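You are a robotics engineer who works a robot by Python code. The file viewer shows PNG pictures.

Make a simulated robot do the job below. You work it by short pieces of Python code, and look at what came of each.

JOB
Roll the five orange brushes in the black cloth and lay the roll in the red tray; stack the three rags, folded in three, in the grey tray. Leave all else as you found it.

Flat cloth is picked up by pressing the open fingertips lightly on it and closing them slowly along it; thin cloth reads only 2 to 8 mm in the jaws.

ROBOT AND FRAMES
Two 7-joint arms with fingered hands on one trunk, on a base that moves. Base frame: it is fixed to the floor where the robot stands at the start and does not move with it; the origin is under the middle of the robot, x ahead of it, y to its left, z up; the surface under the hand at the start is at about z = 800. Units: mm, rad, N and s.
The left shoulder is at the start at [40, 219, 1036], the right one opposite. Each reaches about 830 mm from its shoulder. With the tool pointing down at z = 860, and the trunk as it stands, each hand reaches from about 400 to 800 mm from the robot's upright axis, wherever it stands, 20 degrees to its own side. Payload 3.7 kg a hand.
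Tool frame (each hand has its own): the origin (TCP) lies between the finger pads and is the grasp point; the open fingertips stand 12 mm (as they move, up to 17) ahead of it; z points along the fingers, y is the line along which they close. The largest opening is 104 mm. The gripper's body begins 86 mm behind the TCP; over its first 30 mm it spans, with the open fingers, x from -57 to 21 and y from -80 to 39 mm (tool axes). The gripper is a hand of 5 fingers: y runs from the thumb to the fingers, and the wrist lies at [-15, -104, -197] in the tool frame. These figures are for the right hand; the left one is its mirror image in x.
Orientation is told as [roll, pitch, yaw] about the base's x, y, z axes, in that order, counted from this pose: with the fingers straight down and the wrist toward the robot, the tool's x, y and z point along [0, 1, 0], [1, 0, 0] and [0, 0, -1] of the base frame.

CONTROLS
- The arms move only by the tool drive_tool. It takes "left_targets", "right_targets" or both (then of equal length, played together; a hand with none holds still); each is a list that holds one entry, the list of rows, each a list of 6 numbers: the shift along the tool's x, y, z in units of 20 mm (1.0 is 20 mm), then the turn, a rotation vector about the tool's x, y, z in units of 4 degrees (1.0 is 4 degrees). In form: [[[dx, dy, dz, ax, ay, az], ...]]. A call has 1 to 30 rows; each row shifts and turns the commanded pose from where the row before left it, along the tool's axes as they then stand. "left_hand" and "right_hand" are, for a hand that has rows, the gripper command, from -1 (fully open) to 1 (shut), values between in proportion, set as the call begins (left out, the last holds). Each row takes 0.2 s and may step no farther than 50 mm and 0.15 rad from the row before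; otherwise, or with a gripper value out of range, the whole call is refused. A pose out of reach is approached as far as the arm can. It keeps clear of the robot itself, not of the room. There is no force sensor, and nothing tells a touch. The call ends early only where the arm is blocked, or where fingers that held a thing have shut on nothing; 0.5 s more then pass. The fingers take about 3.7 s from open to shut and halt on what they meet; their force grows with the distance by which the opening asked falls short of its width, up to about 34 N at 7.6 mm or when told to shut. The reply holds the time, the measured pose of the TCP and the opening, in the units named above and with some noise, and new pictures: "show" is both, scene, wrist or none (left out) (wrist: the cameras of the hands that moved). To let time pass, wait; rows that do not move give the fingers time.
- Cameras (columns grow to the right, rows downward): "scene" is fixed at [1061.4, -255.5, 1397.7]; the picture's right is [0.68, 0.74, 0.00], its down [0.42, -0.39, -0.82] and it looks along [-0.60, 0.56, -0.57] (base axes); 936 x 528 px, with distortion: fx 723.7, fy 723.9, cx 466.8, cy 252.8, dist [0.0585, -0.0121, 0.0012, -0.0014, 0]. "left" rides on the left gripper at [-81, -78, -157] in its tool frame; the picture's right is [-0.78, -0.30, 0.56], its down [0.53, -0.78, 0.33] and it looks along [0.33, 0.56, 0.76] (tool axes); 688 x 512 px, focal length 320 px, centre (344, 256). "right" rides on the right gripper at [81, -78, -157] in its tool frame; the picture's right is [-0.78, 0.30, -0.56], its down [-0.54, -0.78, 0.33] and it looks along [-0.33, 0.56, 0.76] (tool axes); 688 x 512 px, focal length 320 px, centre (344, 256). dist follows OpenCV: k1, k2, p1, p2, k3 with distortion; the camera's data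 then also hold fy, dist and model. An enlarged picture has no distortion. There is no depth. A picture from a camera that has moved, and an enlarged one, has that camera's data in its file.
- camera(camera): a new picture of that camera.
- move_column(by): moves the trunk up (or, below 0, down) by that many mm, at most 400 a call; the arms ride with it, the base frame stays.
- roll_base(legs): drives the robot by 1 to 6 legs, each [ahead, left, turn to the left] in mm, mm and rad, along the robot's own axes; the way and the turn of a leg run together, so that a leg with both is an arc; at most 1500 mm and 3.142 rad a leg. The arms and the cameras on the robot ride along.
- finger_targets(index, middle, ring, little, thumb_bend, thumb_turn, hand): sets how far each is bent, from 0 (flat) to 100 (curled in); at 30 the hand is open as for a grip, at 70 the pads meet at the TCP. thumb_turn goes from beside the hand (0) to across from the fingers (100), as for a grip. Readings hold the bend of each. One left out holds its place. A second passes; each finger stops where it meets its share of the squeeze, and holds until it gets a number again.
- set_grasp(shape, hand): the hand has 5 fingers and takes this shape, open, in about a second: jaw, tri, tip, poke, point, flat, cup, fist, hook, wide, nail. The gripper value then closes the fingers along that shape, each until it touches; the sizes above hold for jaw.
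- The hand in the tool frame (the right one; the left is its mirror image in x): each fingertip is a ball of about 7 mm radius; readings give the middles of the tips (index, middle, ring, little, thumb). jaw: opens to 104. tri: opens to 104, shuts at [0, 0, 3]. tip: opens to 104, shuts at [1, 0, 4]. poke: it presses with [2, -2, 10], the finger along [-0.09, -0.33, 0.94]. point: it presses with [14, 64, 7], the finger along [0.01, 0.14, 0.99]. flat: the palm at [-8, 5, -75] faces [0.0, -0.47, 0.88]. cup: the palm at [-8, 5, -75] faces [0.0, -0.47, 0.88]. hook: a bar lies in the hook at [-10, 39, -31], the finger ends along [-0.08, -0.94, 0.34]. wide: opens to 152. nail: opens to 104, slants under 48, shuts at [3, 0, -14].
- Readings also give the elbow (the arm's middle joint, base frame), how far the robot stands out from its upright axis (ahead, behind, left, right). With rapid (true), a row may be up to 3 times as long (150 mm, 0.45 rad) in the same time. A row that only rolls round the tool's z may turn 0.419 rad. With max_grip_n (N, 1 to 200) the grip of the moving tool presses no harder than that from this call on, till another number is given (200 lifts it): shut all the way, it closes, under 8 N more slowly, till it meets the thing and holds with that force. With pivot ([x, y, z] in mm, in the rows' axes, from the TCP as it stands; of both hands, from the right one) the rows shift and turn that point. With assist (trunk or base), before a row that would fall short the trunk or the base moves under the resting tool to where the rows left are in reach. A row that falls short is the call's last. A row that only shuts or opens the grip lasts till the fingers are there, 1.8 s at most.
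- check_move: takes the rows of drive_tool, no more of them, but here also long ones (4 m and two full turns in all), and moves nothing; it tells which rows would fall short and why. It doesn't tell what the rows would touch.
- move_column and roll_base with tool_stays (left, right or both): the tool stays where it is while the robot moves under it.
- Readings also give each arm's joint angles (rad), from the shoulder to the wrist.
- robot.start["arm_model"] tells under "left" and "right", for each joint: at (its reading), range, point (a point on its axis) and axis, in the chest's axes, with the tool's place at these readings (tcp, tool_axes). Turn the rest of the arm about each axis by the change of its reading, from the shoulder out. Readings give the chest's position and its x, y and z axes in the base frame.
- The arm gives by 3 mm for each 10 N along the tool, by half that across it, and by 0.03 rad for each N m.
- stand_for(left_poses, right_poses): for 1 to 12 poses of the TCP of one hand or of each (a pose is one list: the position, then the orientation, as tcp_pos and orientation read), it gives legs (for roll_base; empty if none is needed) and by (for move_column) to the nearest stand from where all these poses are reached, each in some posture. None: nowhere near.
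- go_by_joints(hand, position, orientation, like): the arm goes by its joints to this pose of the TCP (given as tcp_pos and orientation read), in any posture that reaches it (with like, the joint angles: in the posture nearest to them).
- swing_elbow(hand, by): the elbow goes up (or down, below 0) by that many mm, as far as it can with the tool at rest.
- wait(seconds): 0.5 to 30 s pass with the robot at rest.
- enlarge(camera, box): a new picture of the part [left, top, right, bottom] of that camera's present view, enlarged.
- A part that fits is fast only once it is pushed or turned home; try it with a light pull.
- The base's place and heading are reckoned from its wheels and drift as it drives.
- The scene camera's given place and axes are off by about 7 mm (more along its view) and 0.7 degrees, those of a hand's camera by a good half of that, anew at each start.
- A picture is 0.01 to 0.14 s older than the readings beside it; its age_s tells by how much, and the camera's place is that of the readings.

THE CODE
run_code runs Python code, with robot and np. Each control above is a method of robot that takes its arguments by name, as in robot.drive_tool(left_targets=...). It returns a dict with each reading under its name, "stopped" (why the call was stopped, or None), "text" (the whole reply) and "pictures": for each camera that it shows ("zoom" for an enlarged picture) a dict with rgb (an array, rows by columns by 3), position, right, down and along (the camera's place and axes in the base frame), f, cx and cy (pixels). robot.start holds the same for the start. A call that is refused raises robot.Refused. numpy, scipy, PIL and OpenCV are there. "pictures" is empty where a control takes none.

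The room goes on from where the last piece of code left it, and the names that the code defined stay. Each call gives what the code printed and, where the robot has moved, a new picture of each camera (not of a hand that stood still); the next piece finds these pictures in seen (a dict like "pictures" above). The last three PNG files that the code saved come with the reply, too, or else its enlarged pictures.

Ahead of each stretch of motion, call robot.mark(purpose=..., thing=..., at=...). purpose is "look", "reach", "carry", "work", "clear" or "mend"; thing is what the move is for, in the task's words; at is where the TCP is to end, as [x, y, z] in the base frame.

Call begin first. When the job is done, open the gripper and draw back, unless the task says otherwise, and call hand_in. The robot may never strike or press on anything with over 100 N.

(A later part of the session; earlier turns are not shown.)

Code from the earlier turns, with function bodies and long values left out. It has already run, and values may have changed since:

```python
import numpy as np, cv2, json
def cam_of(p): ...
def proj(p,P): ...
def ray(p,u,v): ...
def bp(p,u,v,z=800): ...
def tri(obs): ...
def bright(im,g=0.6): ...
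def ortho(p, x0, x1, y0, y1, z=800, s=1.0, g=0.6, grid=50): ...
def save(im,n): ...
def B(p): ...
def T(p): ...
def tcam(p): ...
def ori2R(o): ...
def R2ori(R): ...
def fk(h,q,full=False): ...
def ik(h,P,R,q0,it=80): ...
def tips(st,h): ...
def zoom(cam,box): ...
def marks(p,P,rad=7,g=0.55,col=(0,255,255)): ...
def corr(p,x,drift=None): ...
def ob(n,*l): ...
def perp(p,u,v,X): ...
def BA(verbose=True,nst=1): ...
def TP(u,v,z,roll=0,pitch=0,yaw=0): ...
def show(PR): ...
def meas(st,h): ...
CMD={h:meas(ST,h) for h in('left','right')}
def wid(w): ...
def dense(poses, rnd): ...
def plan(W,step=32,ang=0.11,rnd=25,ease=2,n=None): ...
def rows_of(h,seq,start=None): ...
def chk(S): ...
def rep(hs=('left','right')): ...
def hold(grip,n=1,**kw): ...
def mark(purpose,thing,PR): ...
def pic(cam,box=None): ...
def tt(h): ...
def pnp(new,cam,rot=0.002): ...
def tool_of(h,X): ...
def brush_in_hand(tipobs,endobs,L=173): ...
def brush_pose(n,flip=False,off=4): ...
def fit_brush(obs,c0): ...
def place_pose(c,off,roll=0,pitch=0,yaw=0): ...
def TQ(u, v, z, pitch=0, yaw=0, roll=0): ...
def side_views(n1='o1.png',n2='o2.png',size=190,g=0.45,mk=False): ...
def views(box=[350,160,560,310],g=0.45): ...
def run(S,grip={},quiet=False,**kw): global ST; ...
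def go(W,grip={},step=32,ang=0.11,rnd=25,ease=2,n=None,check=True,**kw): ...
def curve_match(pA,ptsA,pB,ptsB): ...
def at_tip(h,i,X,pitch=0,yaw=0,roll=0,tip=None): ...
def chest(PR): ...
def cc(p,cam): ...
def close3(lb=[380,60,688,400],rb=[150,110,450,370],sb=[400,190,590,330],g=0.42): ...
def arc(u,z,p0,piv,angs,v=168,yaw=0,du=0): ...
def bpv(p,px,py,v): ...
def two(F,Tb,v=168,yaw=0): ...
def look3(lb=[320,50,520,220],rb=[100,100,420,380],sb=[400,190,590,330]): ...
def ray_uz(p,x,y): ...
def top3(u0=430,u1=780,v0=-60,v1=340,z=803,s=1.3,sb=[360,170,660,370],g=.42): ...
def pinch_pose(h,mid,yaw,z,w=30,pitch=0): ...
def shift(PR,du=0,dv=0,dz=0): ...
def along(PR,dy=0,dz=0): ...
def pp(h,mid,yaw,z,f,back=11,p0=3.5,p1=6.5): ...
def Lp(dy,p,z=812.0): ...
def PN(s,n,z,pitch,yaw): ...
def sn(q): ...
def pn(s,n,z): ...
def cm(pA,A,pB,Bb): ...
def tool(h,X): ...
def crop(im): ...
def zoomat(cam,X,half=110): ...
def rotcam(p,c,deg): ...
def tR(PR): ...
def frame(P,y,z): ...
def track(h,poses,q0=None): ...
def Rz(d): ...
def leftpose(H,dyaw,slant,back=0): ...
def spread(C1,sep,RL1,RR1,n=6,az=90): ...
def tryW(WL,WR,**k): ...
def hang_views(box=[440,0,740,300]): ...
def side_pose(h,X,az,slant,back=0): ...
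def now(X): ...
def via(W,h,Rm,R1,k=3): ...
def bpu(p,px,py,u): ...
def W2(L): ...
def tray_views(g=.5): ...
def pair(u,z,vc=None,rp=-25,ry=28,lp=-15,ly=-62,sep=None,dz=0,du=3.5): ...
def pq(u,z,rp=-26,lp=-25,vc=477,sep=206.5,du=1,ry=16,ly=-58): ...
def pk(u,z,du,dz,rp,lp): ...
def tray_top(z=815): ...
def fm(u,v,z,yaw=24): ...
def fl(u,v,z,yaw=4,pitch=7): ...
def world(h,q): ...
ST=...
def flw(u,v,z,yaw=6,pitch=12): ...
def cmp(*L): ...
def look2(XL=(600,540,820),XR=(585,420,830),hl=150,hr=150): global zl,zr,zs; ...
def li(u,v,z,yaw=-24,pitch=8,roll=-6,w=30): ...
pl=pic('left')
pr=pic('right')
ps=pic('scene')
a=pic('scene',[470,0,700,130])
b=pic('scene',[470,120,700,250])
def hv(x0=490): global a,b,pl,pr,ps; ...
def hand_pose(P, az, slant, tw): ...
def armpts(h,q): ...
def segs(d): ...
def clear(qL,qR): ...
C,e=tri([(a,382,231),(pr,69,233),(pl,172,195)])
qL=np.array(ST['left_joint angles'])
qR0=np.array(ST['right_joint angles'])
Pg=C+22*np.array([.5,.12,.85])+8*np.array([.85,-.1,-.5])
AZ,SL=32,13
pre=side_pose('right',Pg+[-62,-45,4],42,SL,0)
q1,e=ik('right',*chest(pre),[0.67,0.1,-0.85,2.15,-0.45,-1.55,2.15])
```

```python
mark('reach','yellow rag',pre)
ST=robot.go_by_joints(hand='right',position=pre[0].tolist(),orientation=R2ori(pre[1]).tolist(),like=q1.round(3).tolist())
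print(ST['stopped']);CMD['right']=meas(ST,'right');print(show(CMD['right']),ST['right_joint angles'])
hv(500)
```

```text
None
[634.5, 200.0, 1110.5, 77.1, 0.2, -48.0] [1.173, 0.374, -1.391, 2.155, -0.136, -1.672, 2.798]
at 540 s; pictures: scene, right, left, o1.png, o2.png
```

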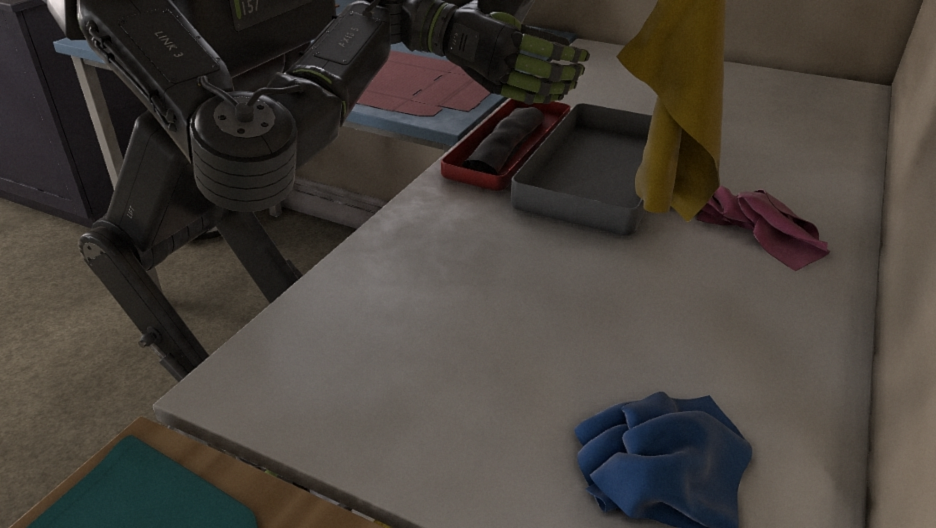

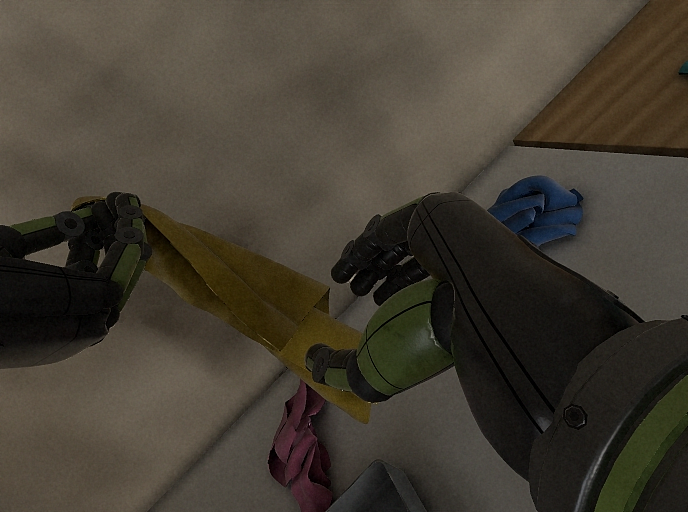

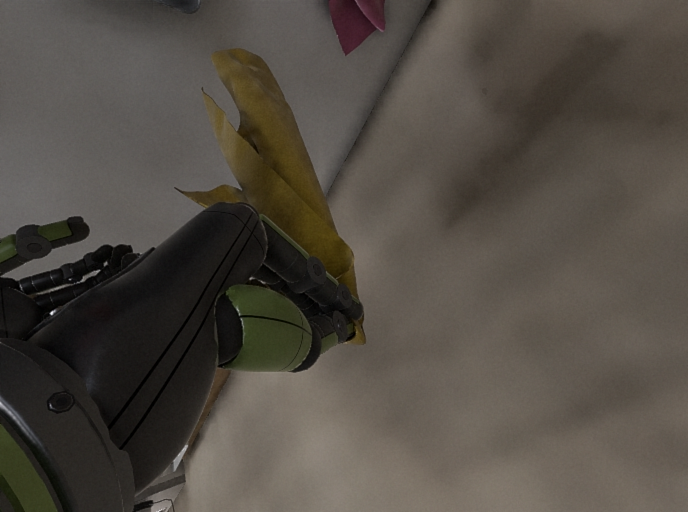

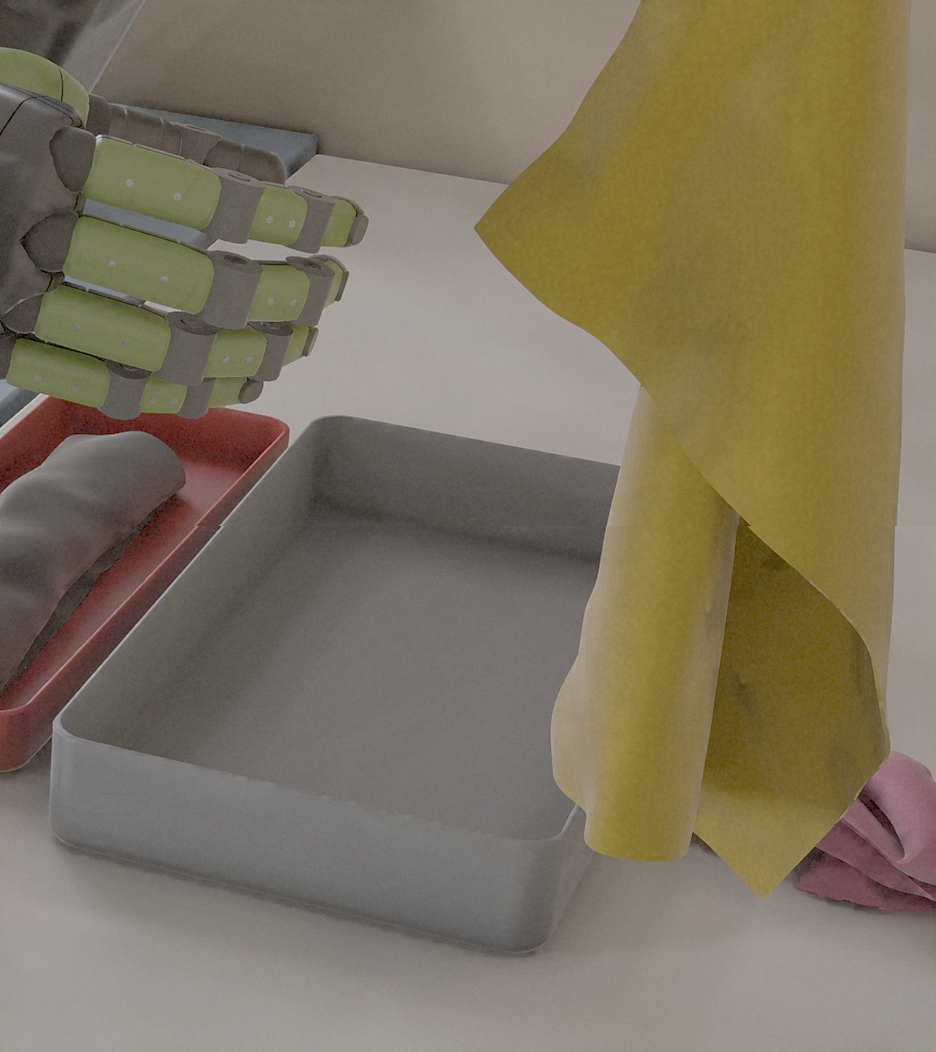

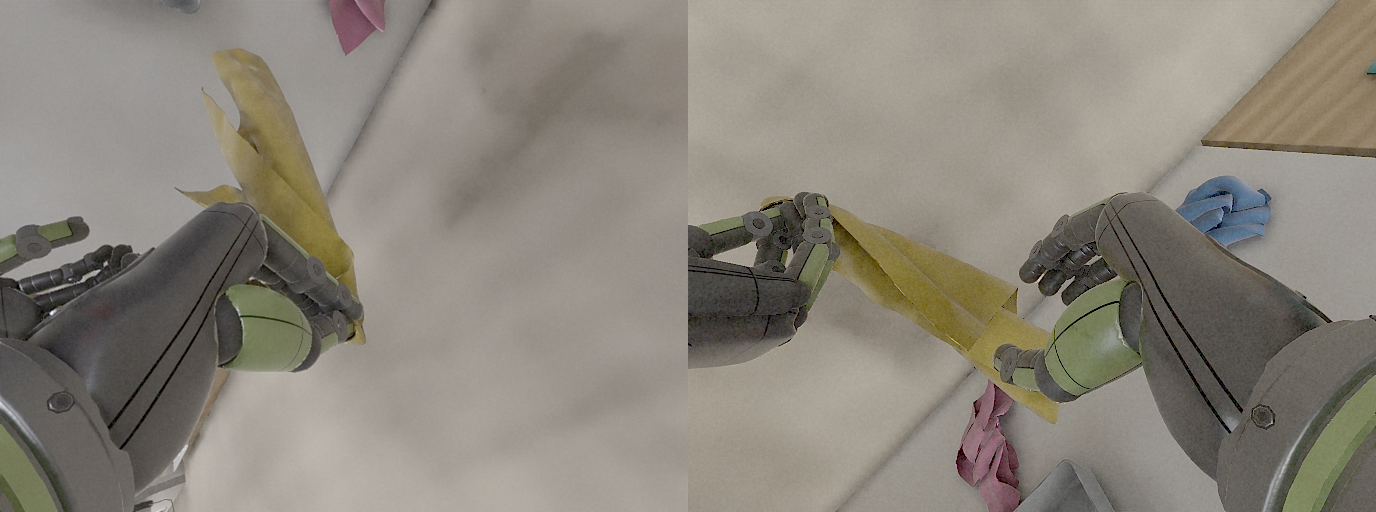

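```python
C,e=tri([(a,474,229),(pl,175,188)]);print(C.round(1),e)
Pg=C+22*np.array([.5,.12,.85])+8*np.array([.85,-.1,-.5])
W=[side_pose('right',Pg+[-42,-6,2],AZ+3,SL),side_pose('right',Pg,AZ,SL)]
S=plan({'right':W},step=16,rnd=12);t=chk(S)['text'];q,w,mg=track('right',S['right']);print(t[:100],q.round(2),clear(np.array(ST['left_joint angles']),q))
if t.startswith('every'):
    mark('reach','yellow rag',W[-1])
    run(S,{'right':46})
    pl=pic('left');zr=pic('right',[220,200,440,364]);a=pic('scene',[580,0,700,90])
    save(np.hstack([bright(pl['rgb'],.5),bright(zr['rgb'],.45)]),'o2.png');save(bright(a['rgb'],.45),'o1.png')
```

```text
[ 679.8  249.3 1090.6] [0.4, 0.4]
every row is in reach
right fingertips at the last pose, as now bent (base frame): [[594.0, 462.0, 1 [ 1.21  0.09 -1.39  1.73 -0.18 -1.71  2.83] [(103, 'fa', 'cam'), (119, 'fa', 'fa')]
right t 542.3 at [697.8, 251.8, 1104.5, 77.1, -0.2, -58.0] err [ 0.2  0.6 -0.8] w 45.3 q [1.06, 0.06, -1.25, 1.74, -0.33, -1.66, 2.68]
at 542 s; pictures: scene, right, o2.png, o1.png
```

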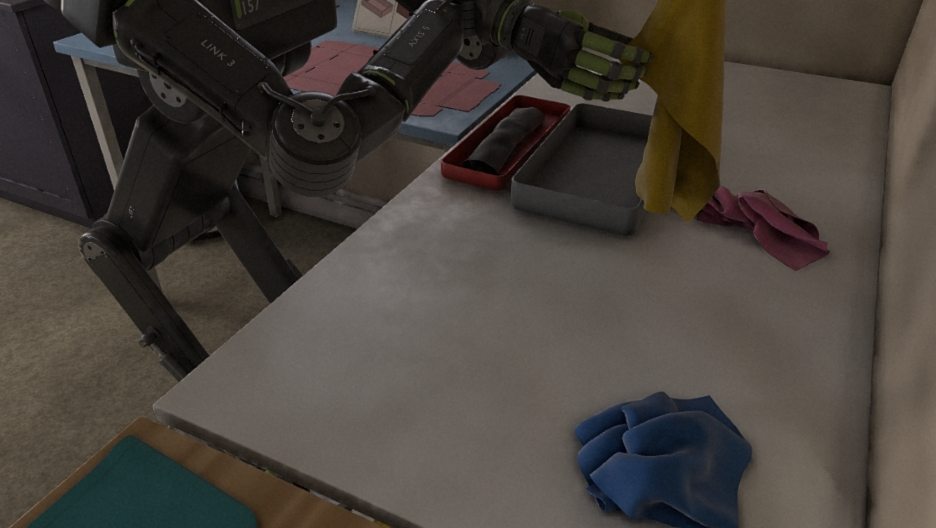

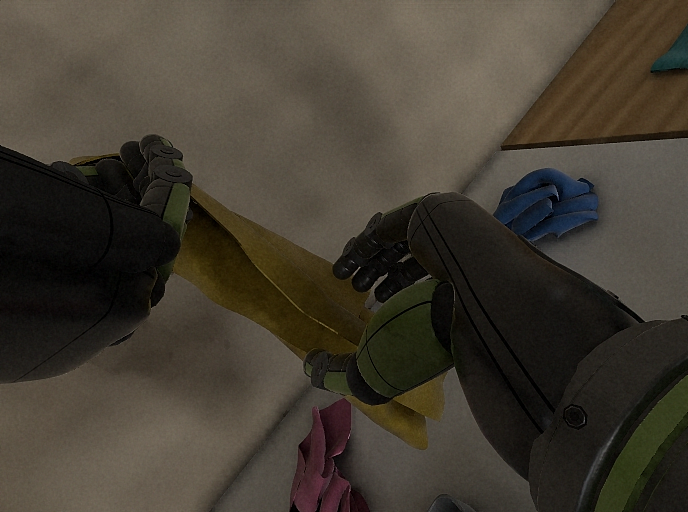

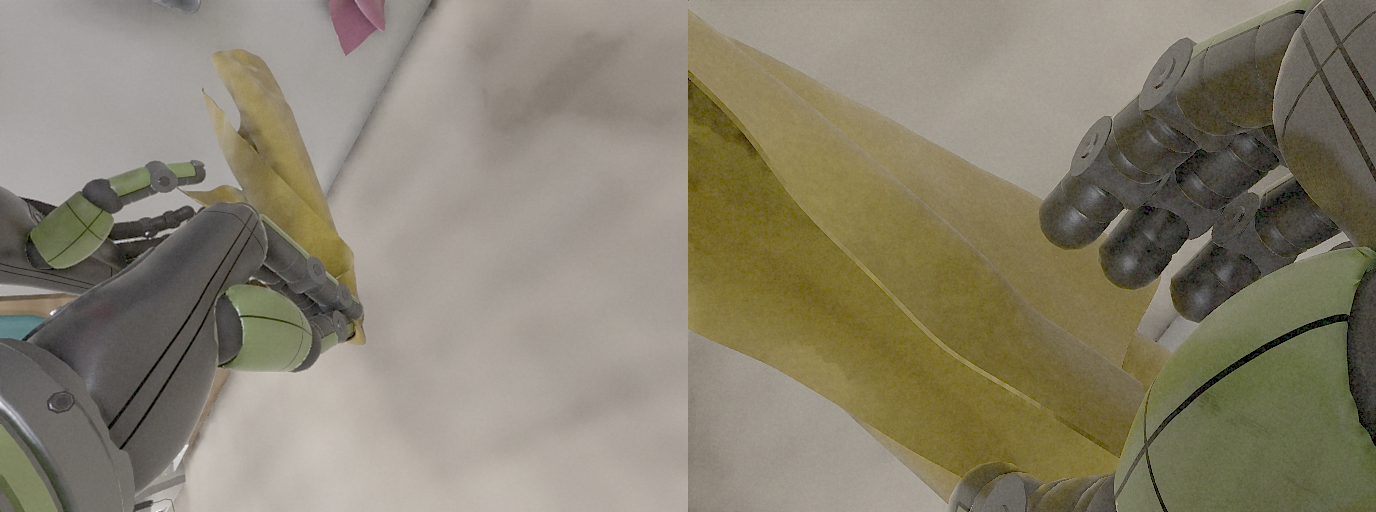

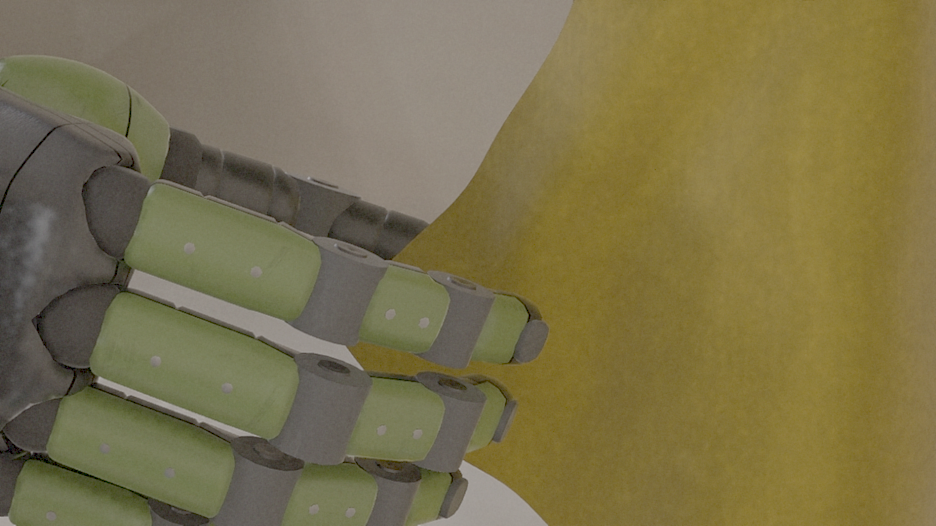

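```python
mark('reach','yellow rag',CMD['right'])
run({'right':[CMD['right']]*8},{'right':0},max_grip_n=20)
WL=[hand_pose((735,295,1235),-25,8,132),hand_pose((720,320,1225),-20,24,82),hand_pose((703,345,1212),-16,40,38),TP(690,366,1198,0,-35,-22)]
WR=[side_pose('right',(700,218,1112),48,20),side_pose('right',(700,188,1132),66,30),TP(695,175,1162,30,-22,14),TP(690,174,1198,0,-35,22)]
S=plan({'left':WL,'right':WR},ang=.13);t=chk(S)['text'];print(t[:200],len(S['left']))
qL=np.array(ST['left_joint angles']);qR=np.array(ST['right_joint angles'])
for i in range(0,len(S['left']),3):
    qL=track('left',S['left'][max(0,i-2):i+1],qL)[0];qR=track('right',S['right'][max(0,i-2):i+1],qR)[0];print(i,round(np.linalg.norm(S['left'][i][0]-S['right'][i][0])),clear(qL,qR),qR.round(1))
zr=pic('right',[220,200,440,364]);save(bright(zr['rgb'],.45),'o1.png')
```

```text
right t 546.1 at [697.5, 251.9, 1104.5, 77.0, -0.2, -57.9] err [-0.   0.7 -0.8] w 0.0 q [1.06, 0.06, -1.25, 1.74, -0.33, -1.66, 2.68]
every row is in reach
left fingertips at the last pose, as now bent (base frame): [[529.0, 573.0, 1195.0], [526.0, 591.0, 1194.0], [525.0, 609.0, 1197.0], [521.0, 624.0, 1208.0], [524.0, 581.0, 1194.0 28
0 140 [(106, 'fa', 'cam'), (122, 'fa', 'fa')] [ 1.1  0.1 -1.2  1.7 -0.3 -1.7  2.7]
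3 142 [(127, 'hand', 'cam'), (129, 'fa', 'cam')] [ 1.1  0.2 -1.2  1.8 -0.2 -1.5  2.6]
6 149 [(133, 'hand', 'cam'), (142, 'fa', 'cam')] [ 1.1  0.3 -1.1  1.9  0.  -1.4  2.5]
9 152 [(142, 'hand', 'cam'), (149, 'fa', 'cam')] [ 1.1  0.4 -1.1  1.9  0.2 -1.3  2.3]
12 159 [(162, 'hand', 'cam'), (168, 'fa', 'cam')] [ 1.2  0.5 -1.1  1.9  0.4 -1.2  2.2]
15 165 [(148, 'cam', 'cam'), (186, 'hand', 'cam')] [ 1.3  0.6 -1.1  1.9  0.7 -1.   1.8]
18 172 [(138, 'cam', 'cam'), (208, 'cam', 'hand')] [ 1.4  0.6 -1.2  1.8  0.9 -0.9  1.4]
21 179 [(141, 'cam', 'cam'), (207, 'cam', 'hand')] [ 1.6  0.6 -1.3  1.8  1.  -0.9  1.1]
24 186 [(149, 'cam', 'cam'), (220, 'cam', 'hand')] [ 1.6  0.6 -1.3  1.9  0.8 -1.   1.2]
27 192 [(157, 'cam', 'cam'), (231, 'cam', 'hand')] [ 1.7  0.5 -1.4  1.9  0.7 -1.1  1.1]
at 546 s; pictures: scene, right, o1.png
```

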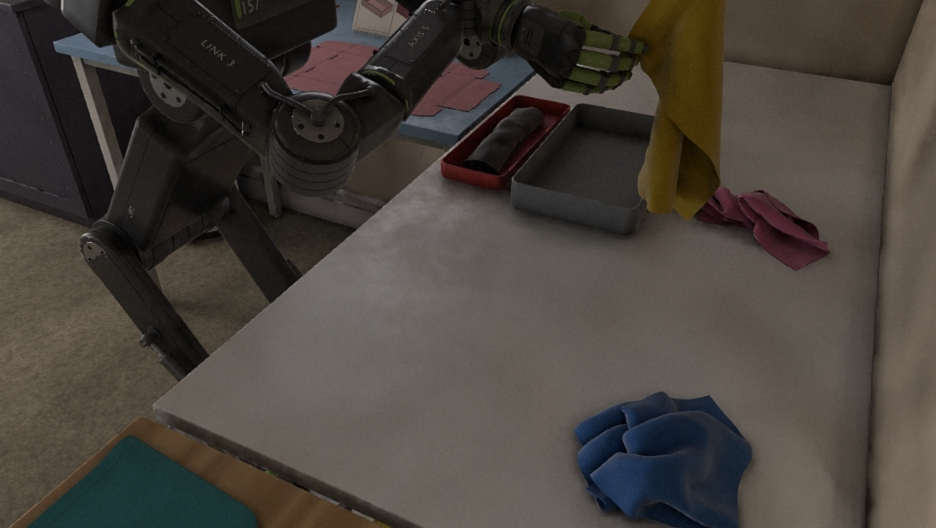

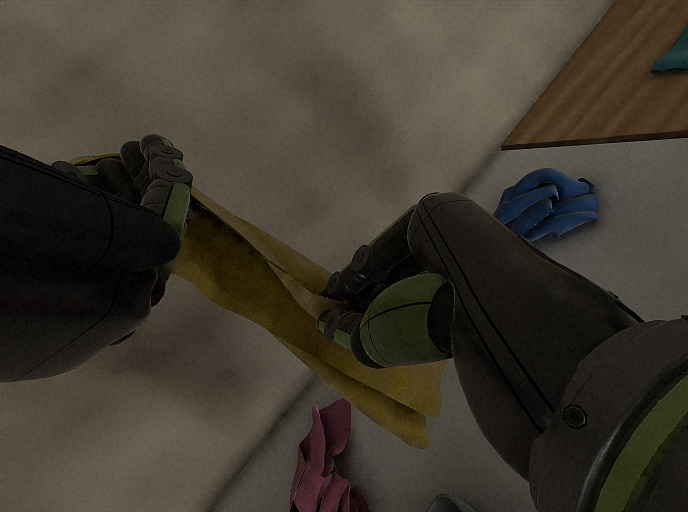

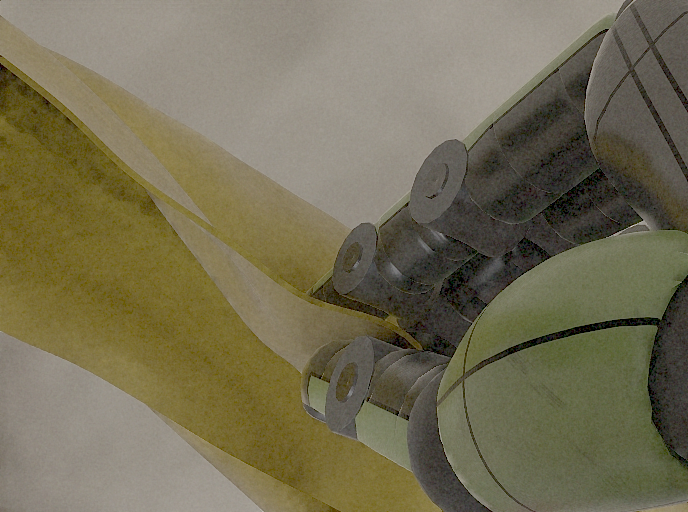

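```python
mark('work','yellow rag',WR[-1])
run(S)
robot.wait(seconds=1.0)
hv(500)
```

```text
left t 552.2 at [691.1, 367.0, 1198.5, -0.2, -34.9, -21.9] err [1.1 1.  0.5] w 0.0 q [1.41, 1.02, -1.0, 1.97, 0.98, -0.92, 0.65]
right t 552.2 at [689.7, 176.8, 1197.9, -0.4, -34.8, 22.1] err [-0.3  2.8 -0.1] w 0.0 q [1.7, 0.54, -1.37, 1.9, 0.66, -1.13, 1.15]
at 554 s; pictures: scene, right, left, o1.png, o2.png
```

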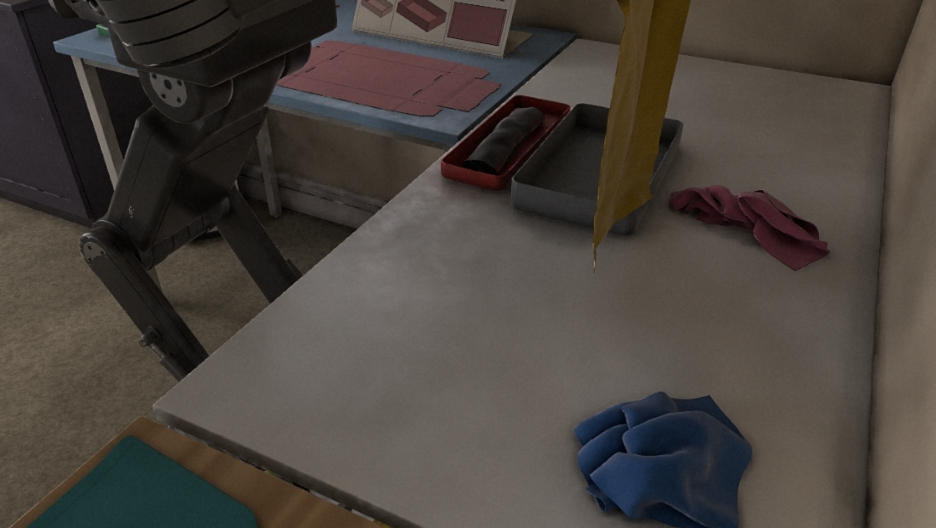

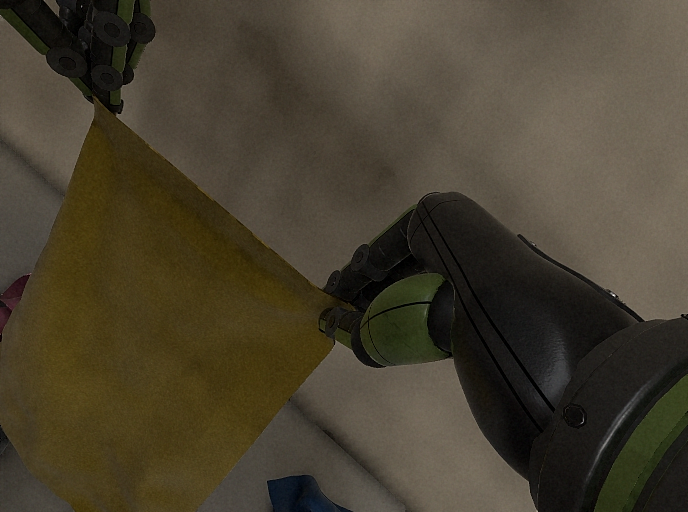

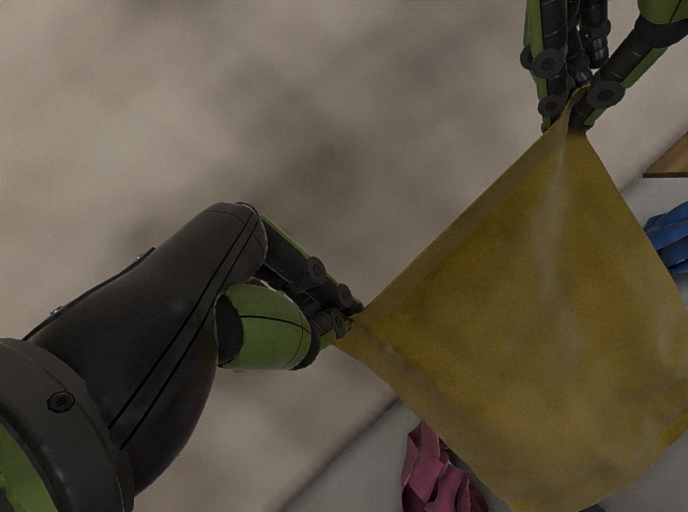

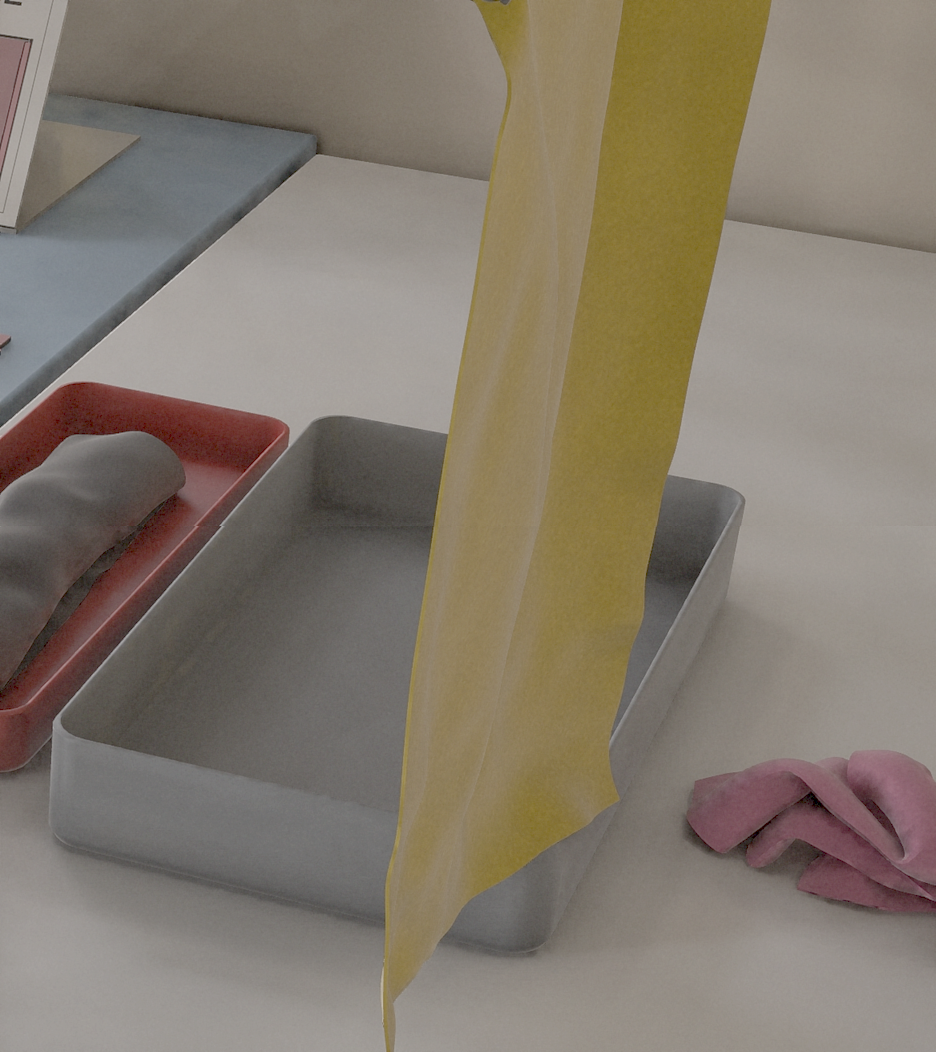

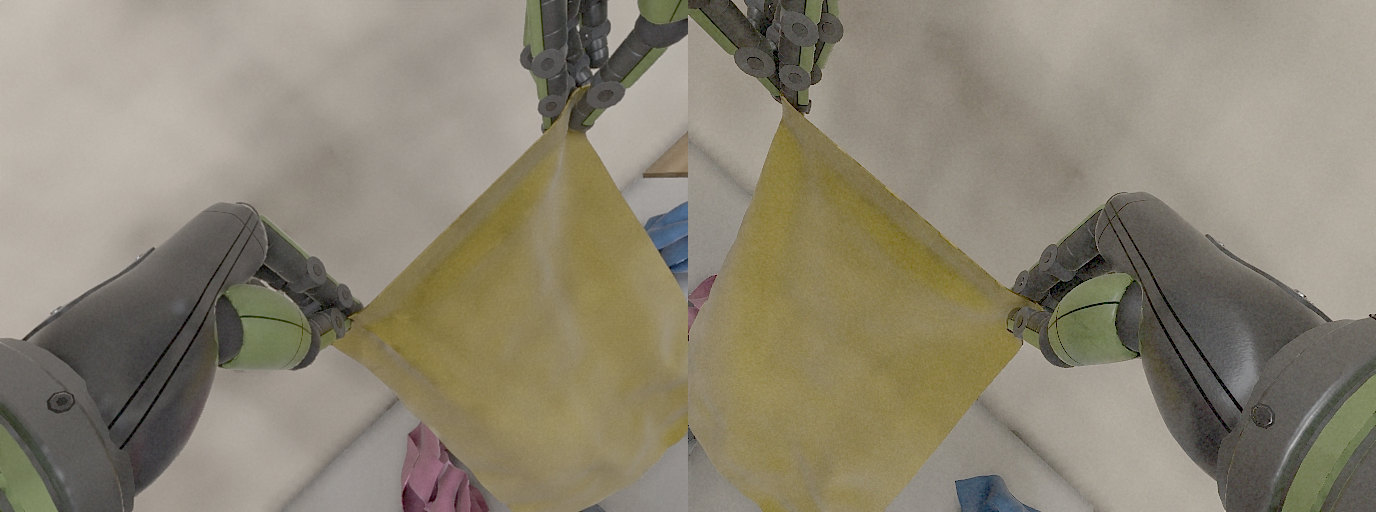

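```python
z1=pic('right',[40,40,200,160]);z2=pic('right',[200,190,400,340]);z3=pic('left',[300,250,460,370]);z4=pic('left',[470,60,630,180])
save(np.vstack([np.hstack([bright(z1['rgb'],.45),bright(z2['rgb'],.45)]),np.hstack([bright(z3['rgb'],.45),bright(z4['rgb'],.45)])]),'o2.png')
a2=pic('scene',[590,0,720,73]);save(bright(a2['rgb'],.45),'o1.png')
print(bpv(ps,652,196,400),bpv(ps,652,196,370),bpv(ps,595,272,150),bpv(ps,690,0,390))
```

```text
[723.00736467 400.         830.52742449] [728.61875932 370.         847.37865446] [714.97666783 150.         842.63193363] [ 727.88703035  390.         1129.49008936]
at 554 s; pictures: o2.png, o1.png
```

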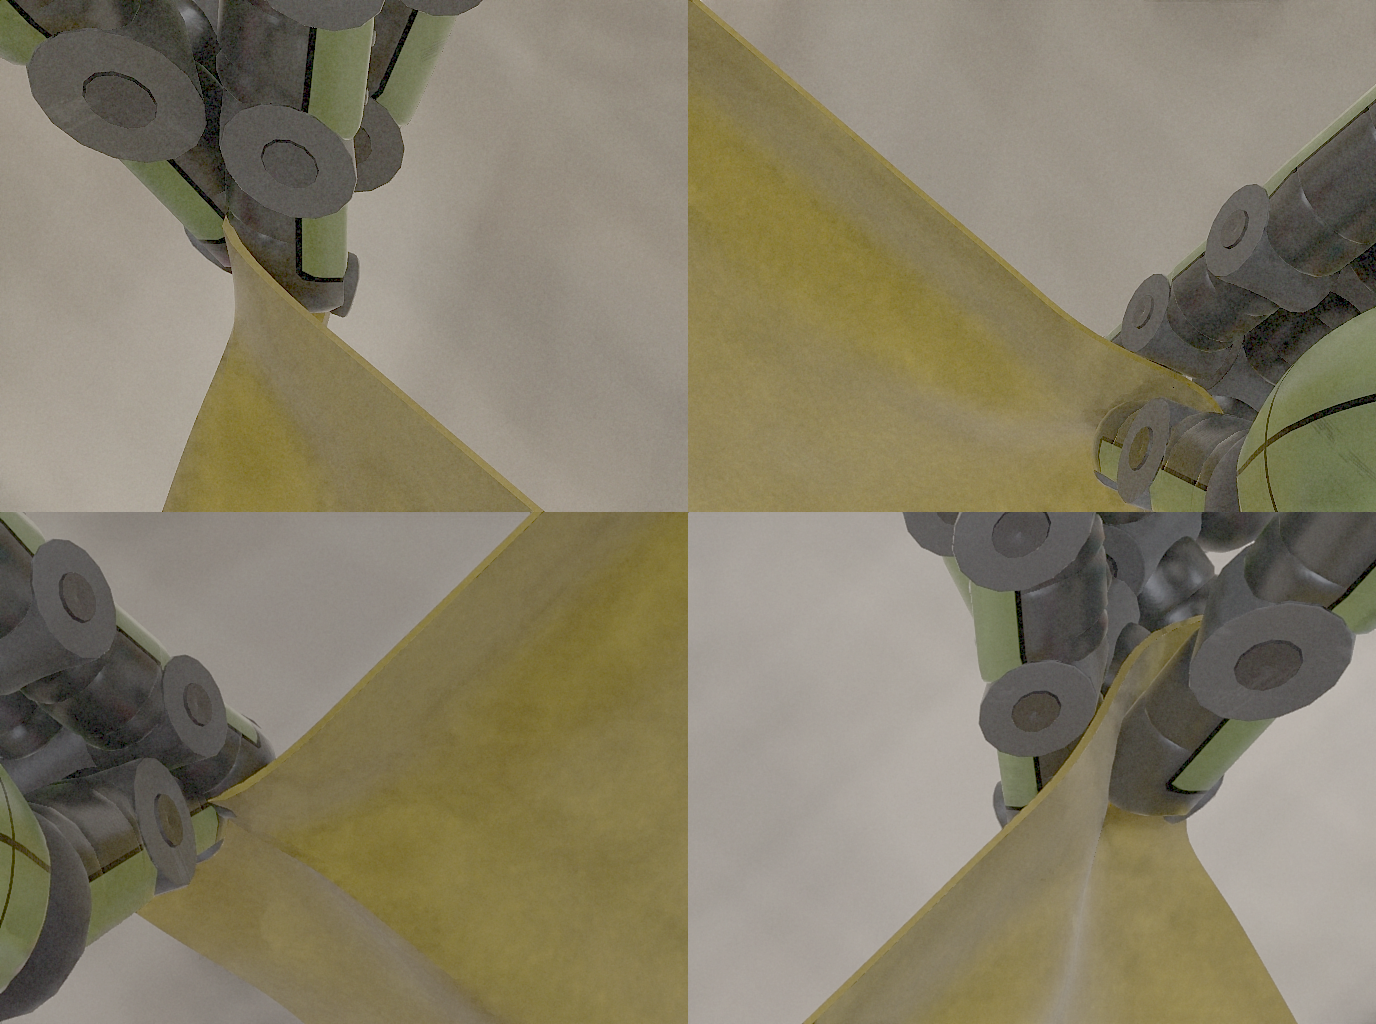

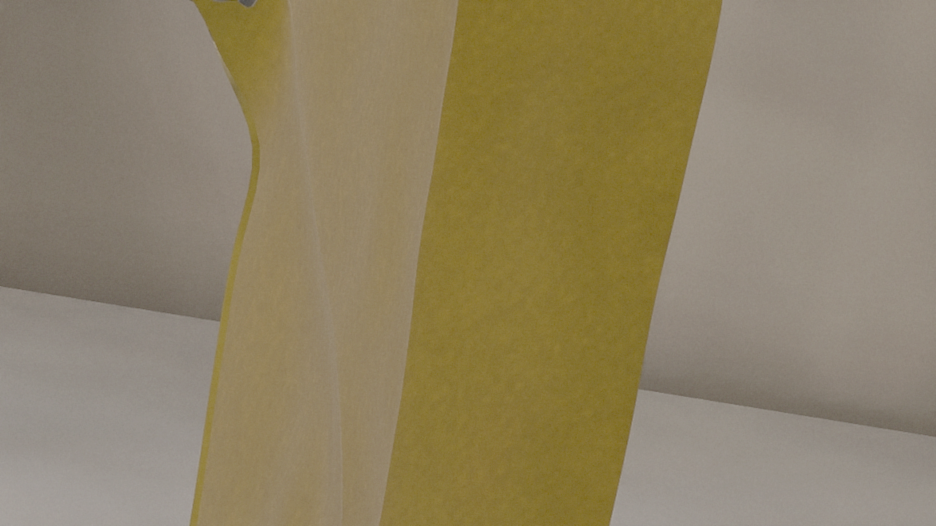

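```python
def pr2(u,z,vc=467,sep=186,p=-30,ly=0,ry=22,du=0,dz=0):
    return TP(u+du/2,vc+sep/2,z+dz/2,0,p,ly),TP(u-du/2,vc-sep/2,z-dz/2,0,p,ry)
L_=[pr2(692,1226,vc=285,p=-34,ly=-12),pr2(705,1228,vc=400,p=-32,ly=-2),pr2(712,1222,p=-30,ly=0)]
S=plan(W2(L_),step=26);t=chk(S)['text'];print(t[:200])
print(clear(track('left',S['left'])[0],track('right',S['right'])[0]),track('right',S['right']))
if t.startswith('every'):
    mark('carry','yellow rag',L_[-1][1])
    run(S);robot.wait(seconds=1.0)
    hv(540)
```

```text
every row is in reach
left fingertips at the last pose, as now bent (base frame): [[485.0, 764.0, 1219.0], [478.0, 781.0, 1218.0], [468.0, 797.0, 1221.0], [460.0, 809.0, 1233.0], [479.0, 772.0, 1220.0
[(87, 'cam', 'cam'), (159, 'cam', 'hand')] (array([ 1.80883785, -0.12381489, -1.39183382,  1.19867406,  0.74388077,
       -1.13960319,  1.09477521]), np.float64(0.0005512244088693549), np.float64(0.27761510506276016))
left t 556.7 at [712.9, 562.8, 1221.3, -0.2, -29.8, 0.1] err [ 0.9  2.8 -0.7] w 0.0 q [1.5, 1.2, -0.98, 1.72, 1.06, -1.05, 0.53]
right t 556.7 at [712.1, 376.0, 1220.7, -0.2, -29.9, 22.1] err [ 0.1  2.  -1.3] w 0.0 q [1.87, -0.11, -1.48, 1.21, 0.81, -1.1, 1.15]
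at 558 s; pictures: scene, right, left, o1.png, o2.png
```

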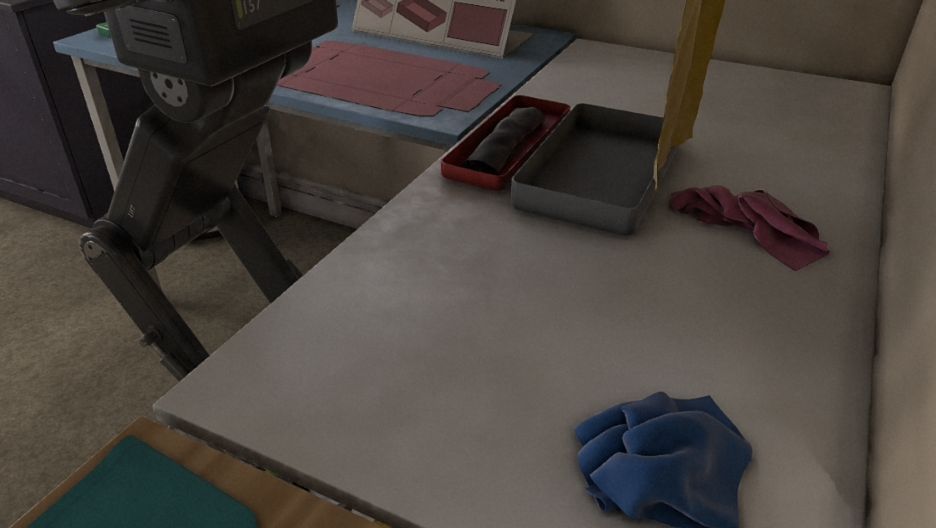

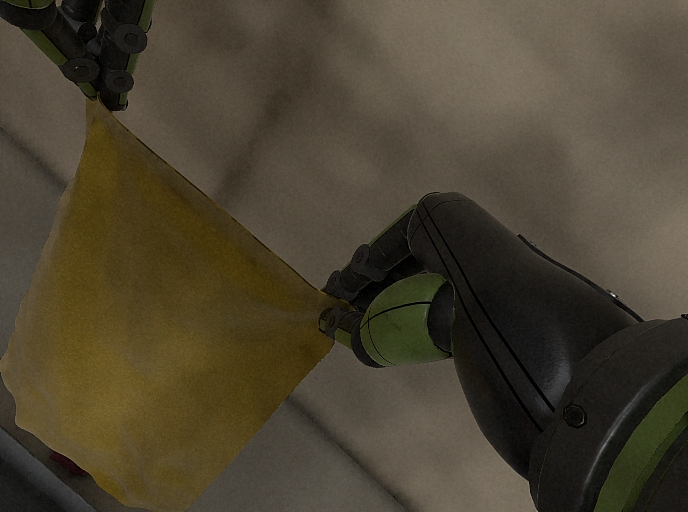

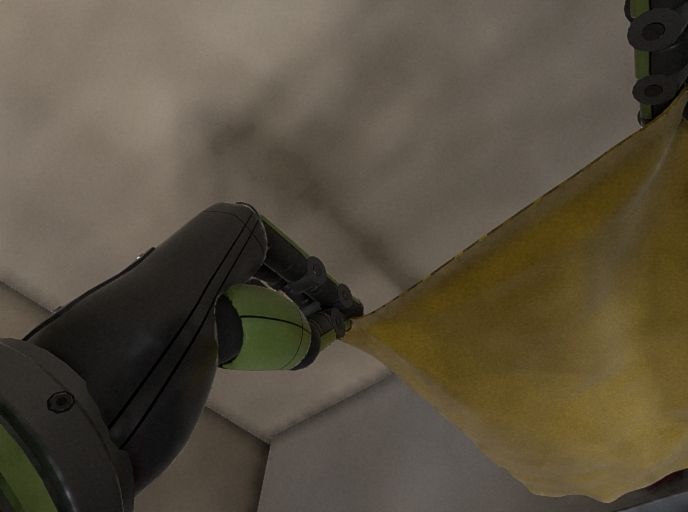

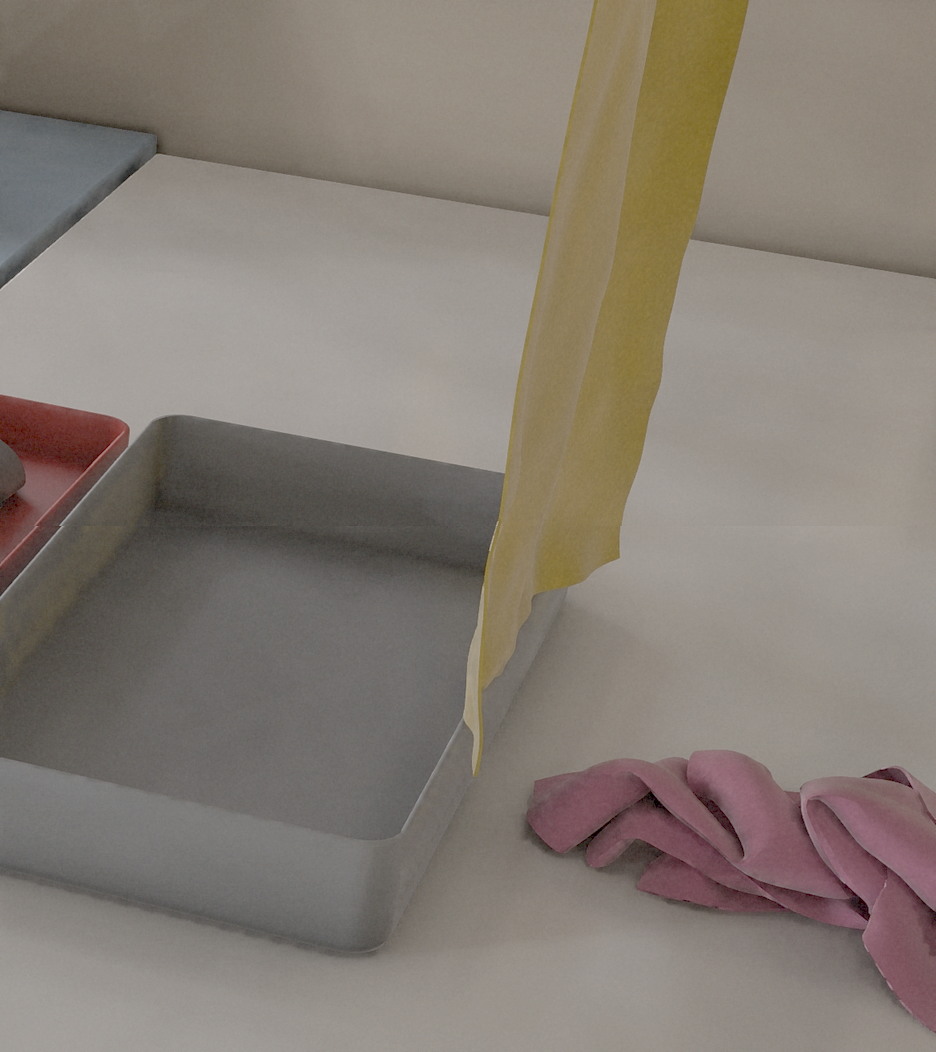

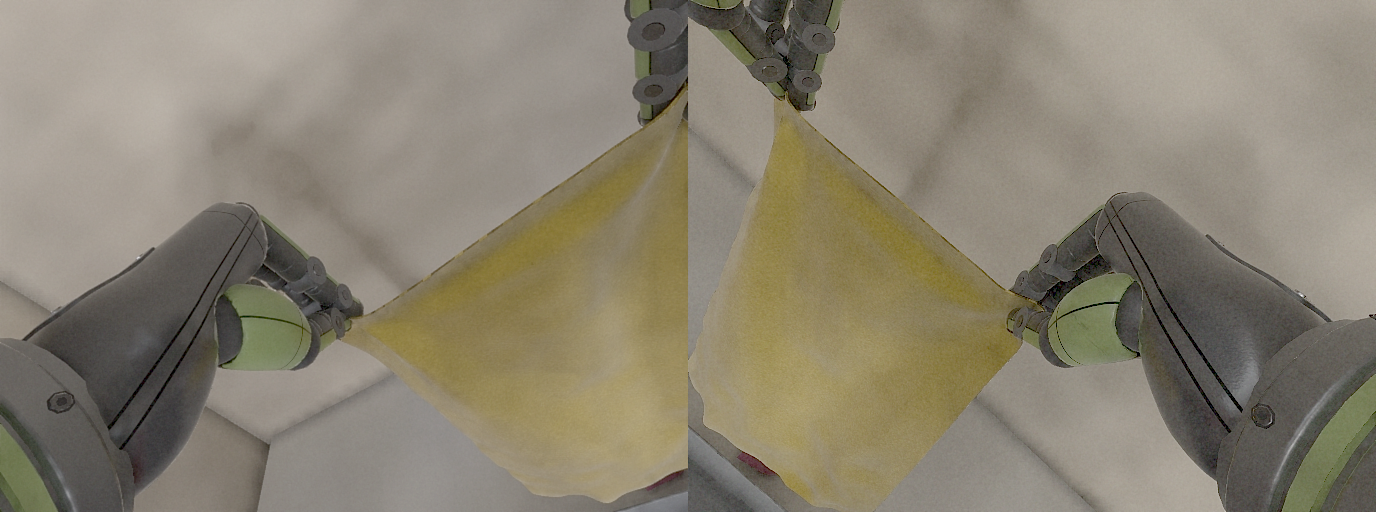

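```python
for v in (350,360,370): print('R',bpv(b,477,249,v).round(0))
for z in (860,870,880): print('L',bp(b,620,32,z).round(0),bp(b,537,68,z).round(0),bp(b,515,120,z).round(0))
print(curve_match(b,[(537,68),(515,120),(490,158)],pr,[(0,360),(15,400),(18,425),(50,445),(85,475),(110,497),(130,508)]))
print(curve_match(b,[(537,68),(515,120),(490,158)],pl,[(500,465),(530,490),(570,496),(610,502),(650,484),(688,470)]))
for py in (10,150,300,450): print(bpv(a,*{10:(743,10),150:(708,150),300:(672,300),450:(643,450)}[py],590).round(0))
```

```text
R [738. 350. 868.]
R [736. 360. 862.]
R [734. 370. 857.]
L [740. 574. 860.] [717. 523. 860.] [721. 473. 860.]
L [743. 552. 870.] [721. 502. 870.] [725. 453. 870.]
L [746. 530. 880.] [724. 481. 880.] [728. 433. 880.]
[716.5 528.4 857.8] [0.1, 0.1]
[720.9 474.9 859.2] [0.1, 0.1]
[721.8 431.  862.8] [0.0, 0.0]
[[716.53426783 528.38896629 857.75876017]
 [720.93514766 474.88844145 859.15954421]
 [721.78935967 431.04289655 862.840214  ]]
[721.6 498.4 871.9] [0.0, 0.0]
[726.1 445.2 873.8] [0.0, 0.0]
[725.7 434.6 863.2] [4.8, 4.8]
[[721.583207   498.44803573 871.88912044]
 [726.09634497 445.21117163 873.84169651]
 [725.71613159 434.61672902 863.18426643]]
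[ 742.  590. 1080.]
[ 739.  590. 1026.]
[737. 590. 965.]
[738. 590. 900.]
at 558 s; pictures: none, as the robot has not moved
```

```python
VC=470
def P2(u,z,p=-28,**k): return pr2(u,z,vc=VC,p=p,**k)
L_=[P2(720,1200),P2(690,1186),P2(655,1160),P2(622,1130)]
mark('work','yellow rag',L_[-1][1])
go(W2(L_),step=14,rnd=15)
def dv():
    global pl,pr,a
    pl=pic('left');pr=pic('right');a=pic('scene',[490,85,740,226])
    save(bright(a['rgb'],.5),'o1.png');save(np.hstack([bright(pl['rgb'],.5),bright(pr['rgb'],.45)]),'o2.png')
dv()
```

```text
left t 561.5 at [622.8, 563.7, 1129.6, 0.2, -27.6, 0.2] err [ 0.8  0.7 -0.4] w 0.0 q [1.26, 1.55, -1.03, 2.11, 0.96, -0.85, 0.79]
right t 561.5 at [621.5, 377.5, 1129.2, -0.3, -27.8, 22.1] err [-0.5  0.5 -0.8] w 0.0 q [1.76, -0.07, -1.56, 1.62, 0.64, -1.32, 1.46]
at 562 s; pictures: scene, right, left, o1.png, o2.png
```

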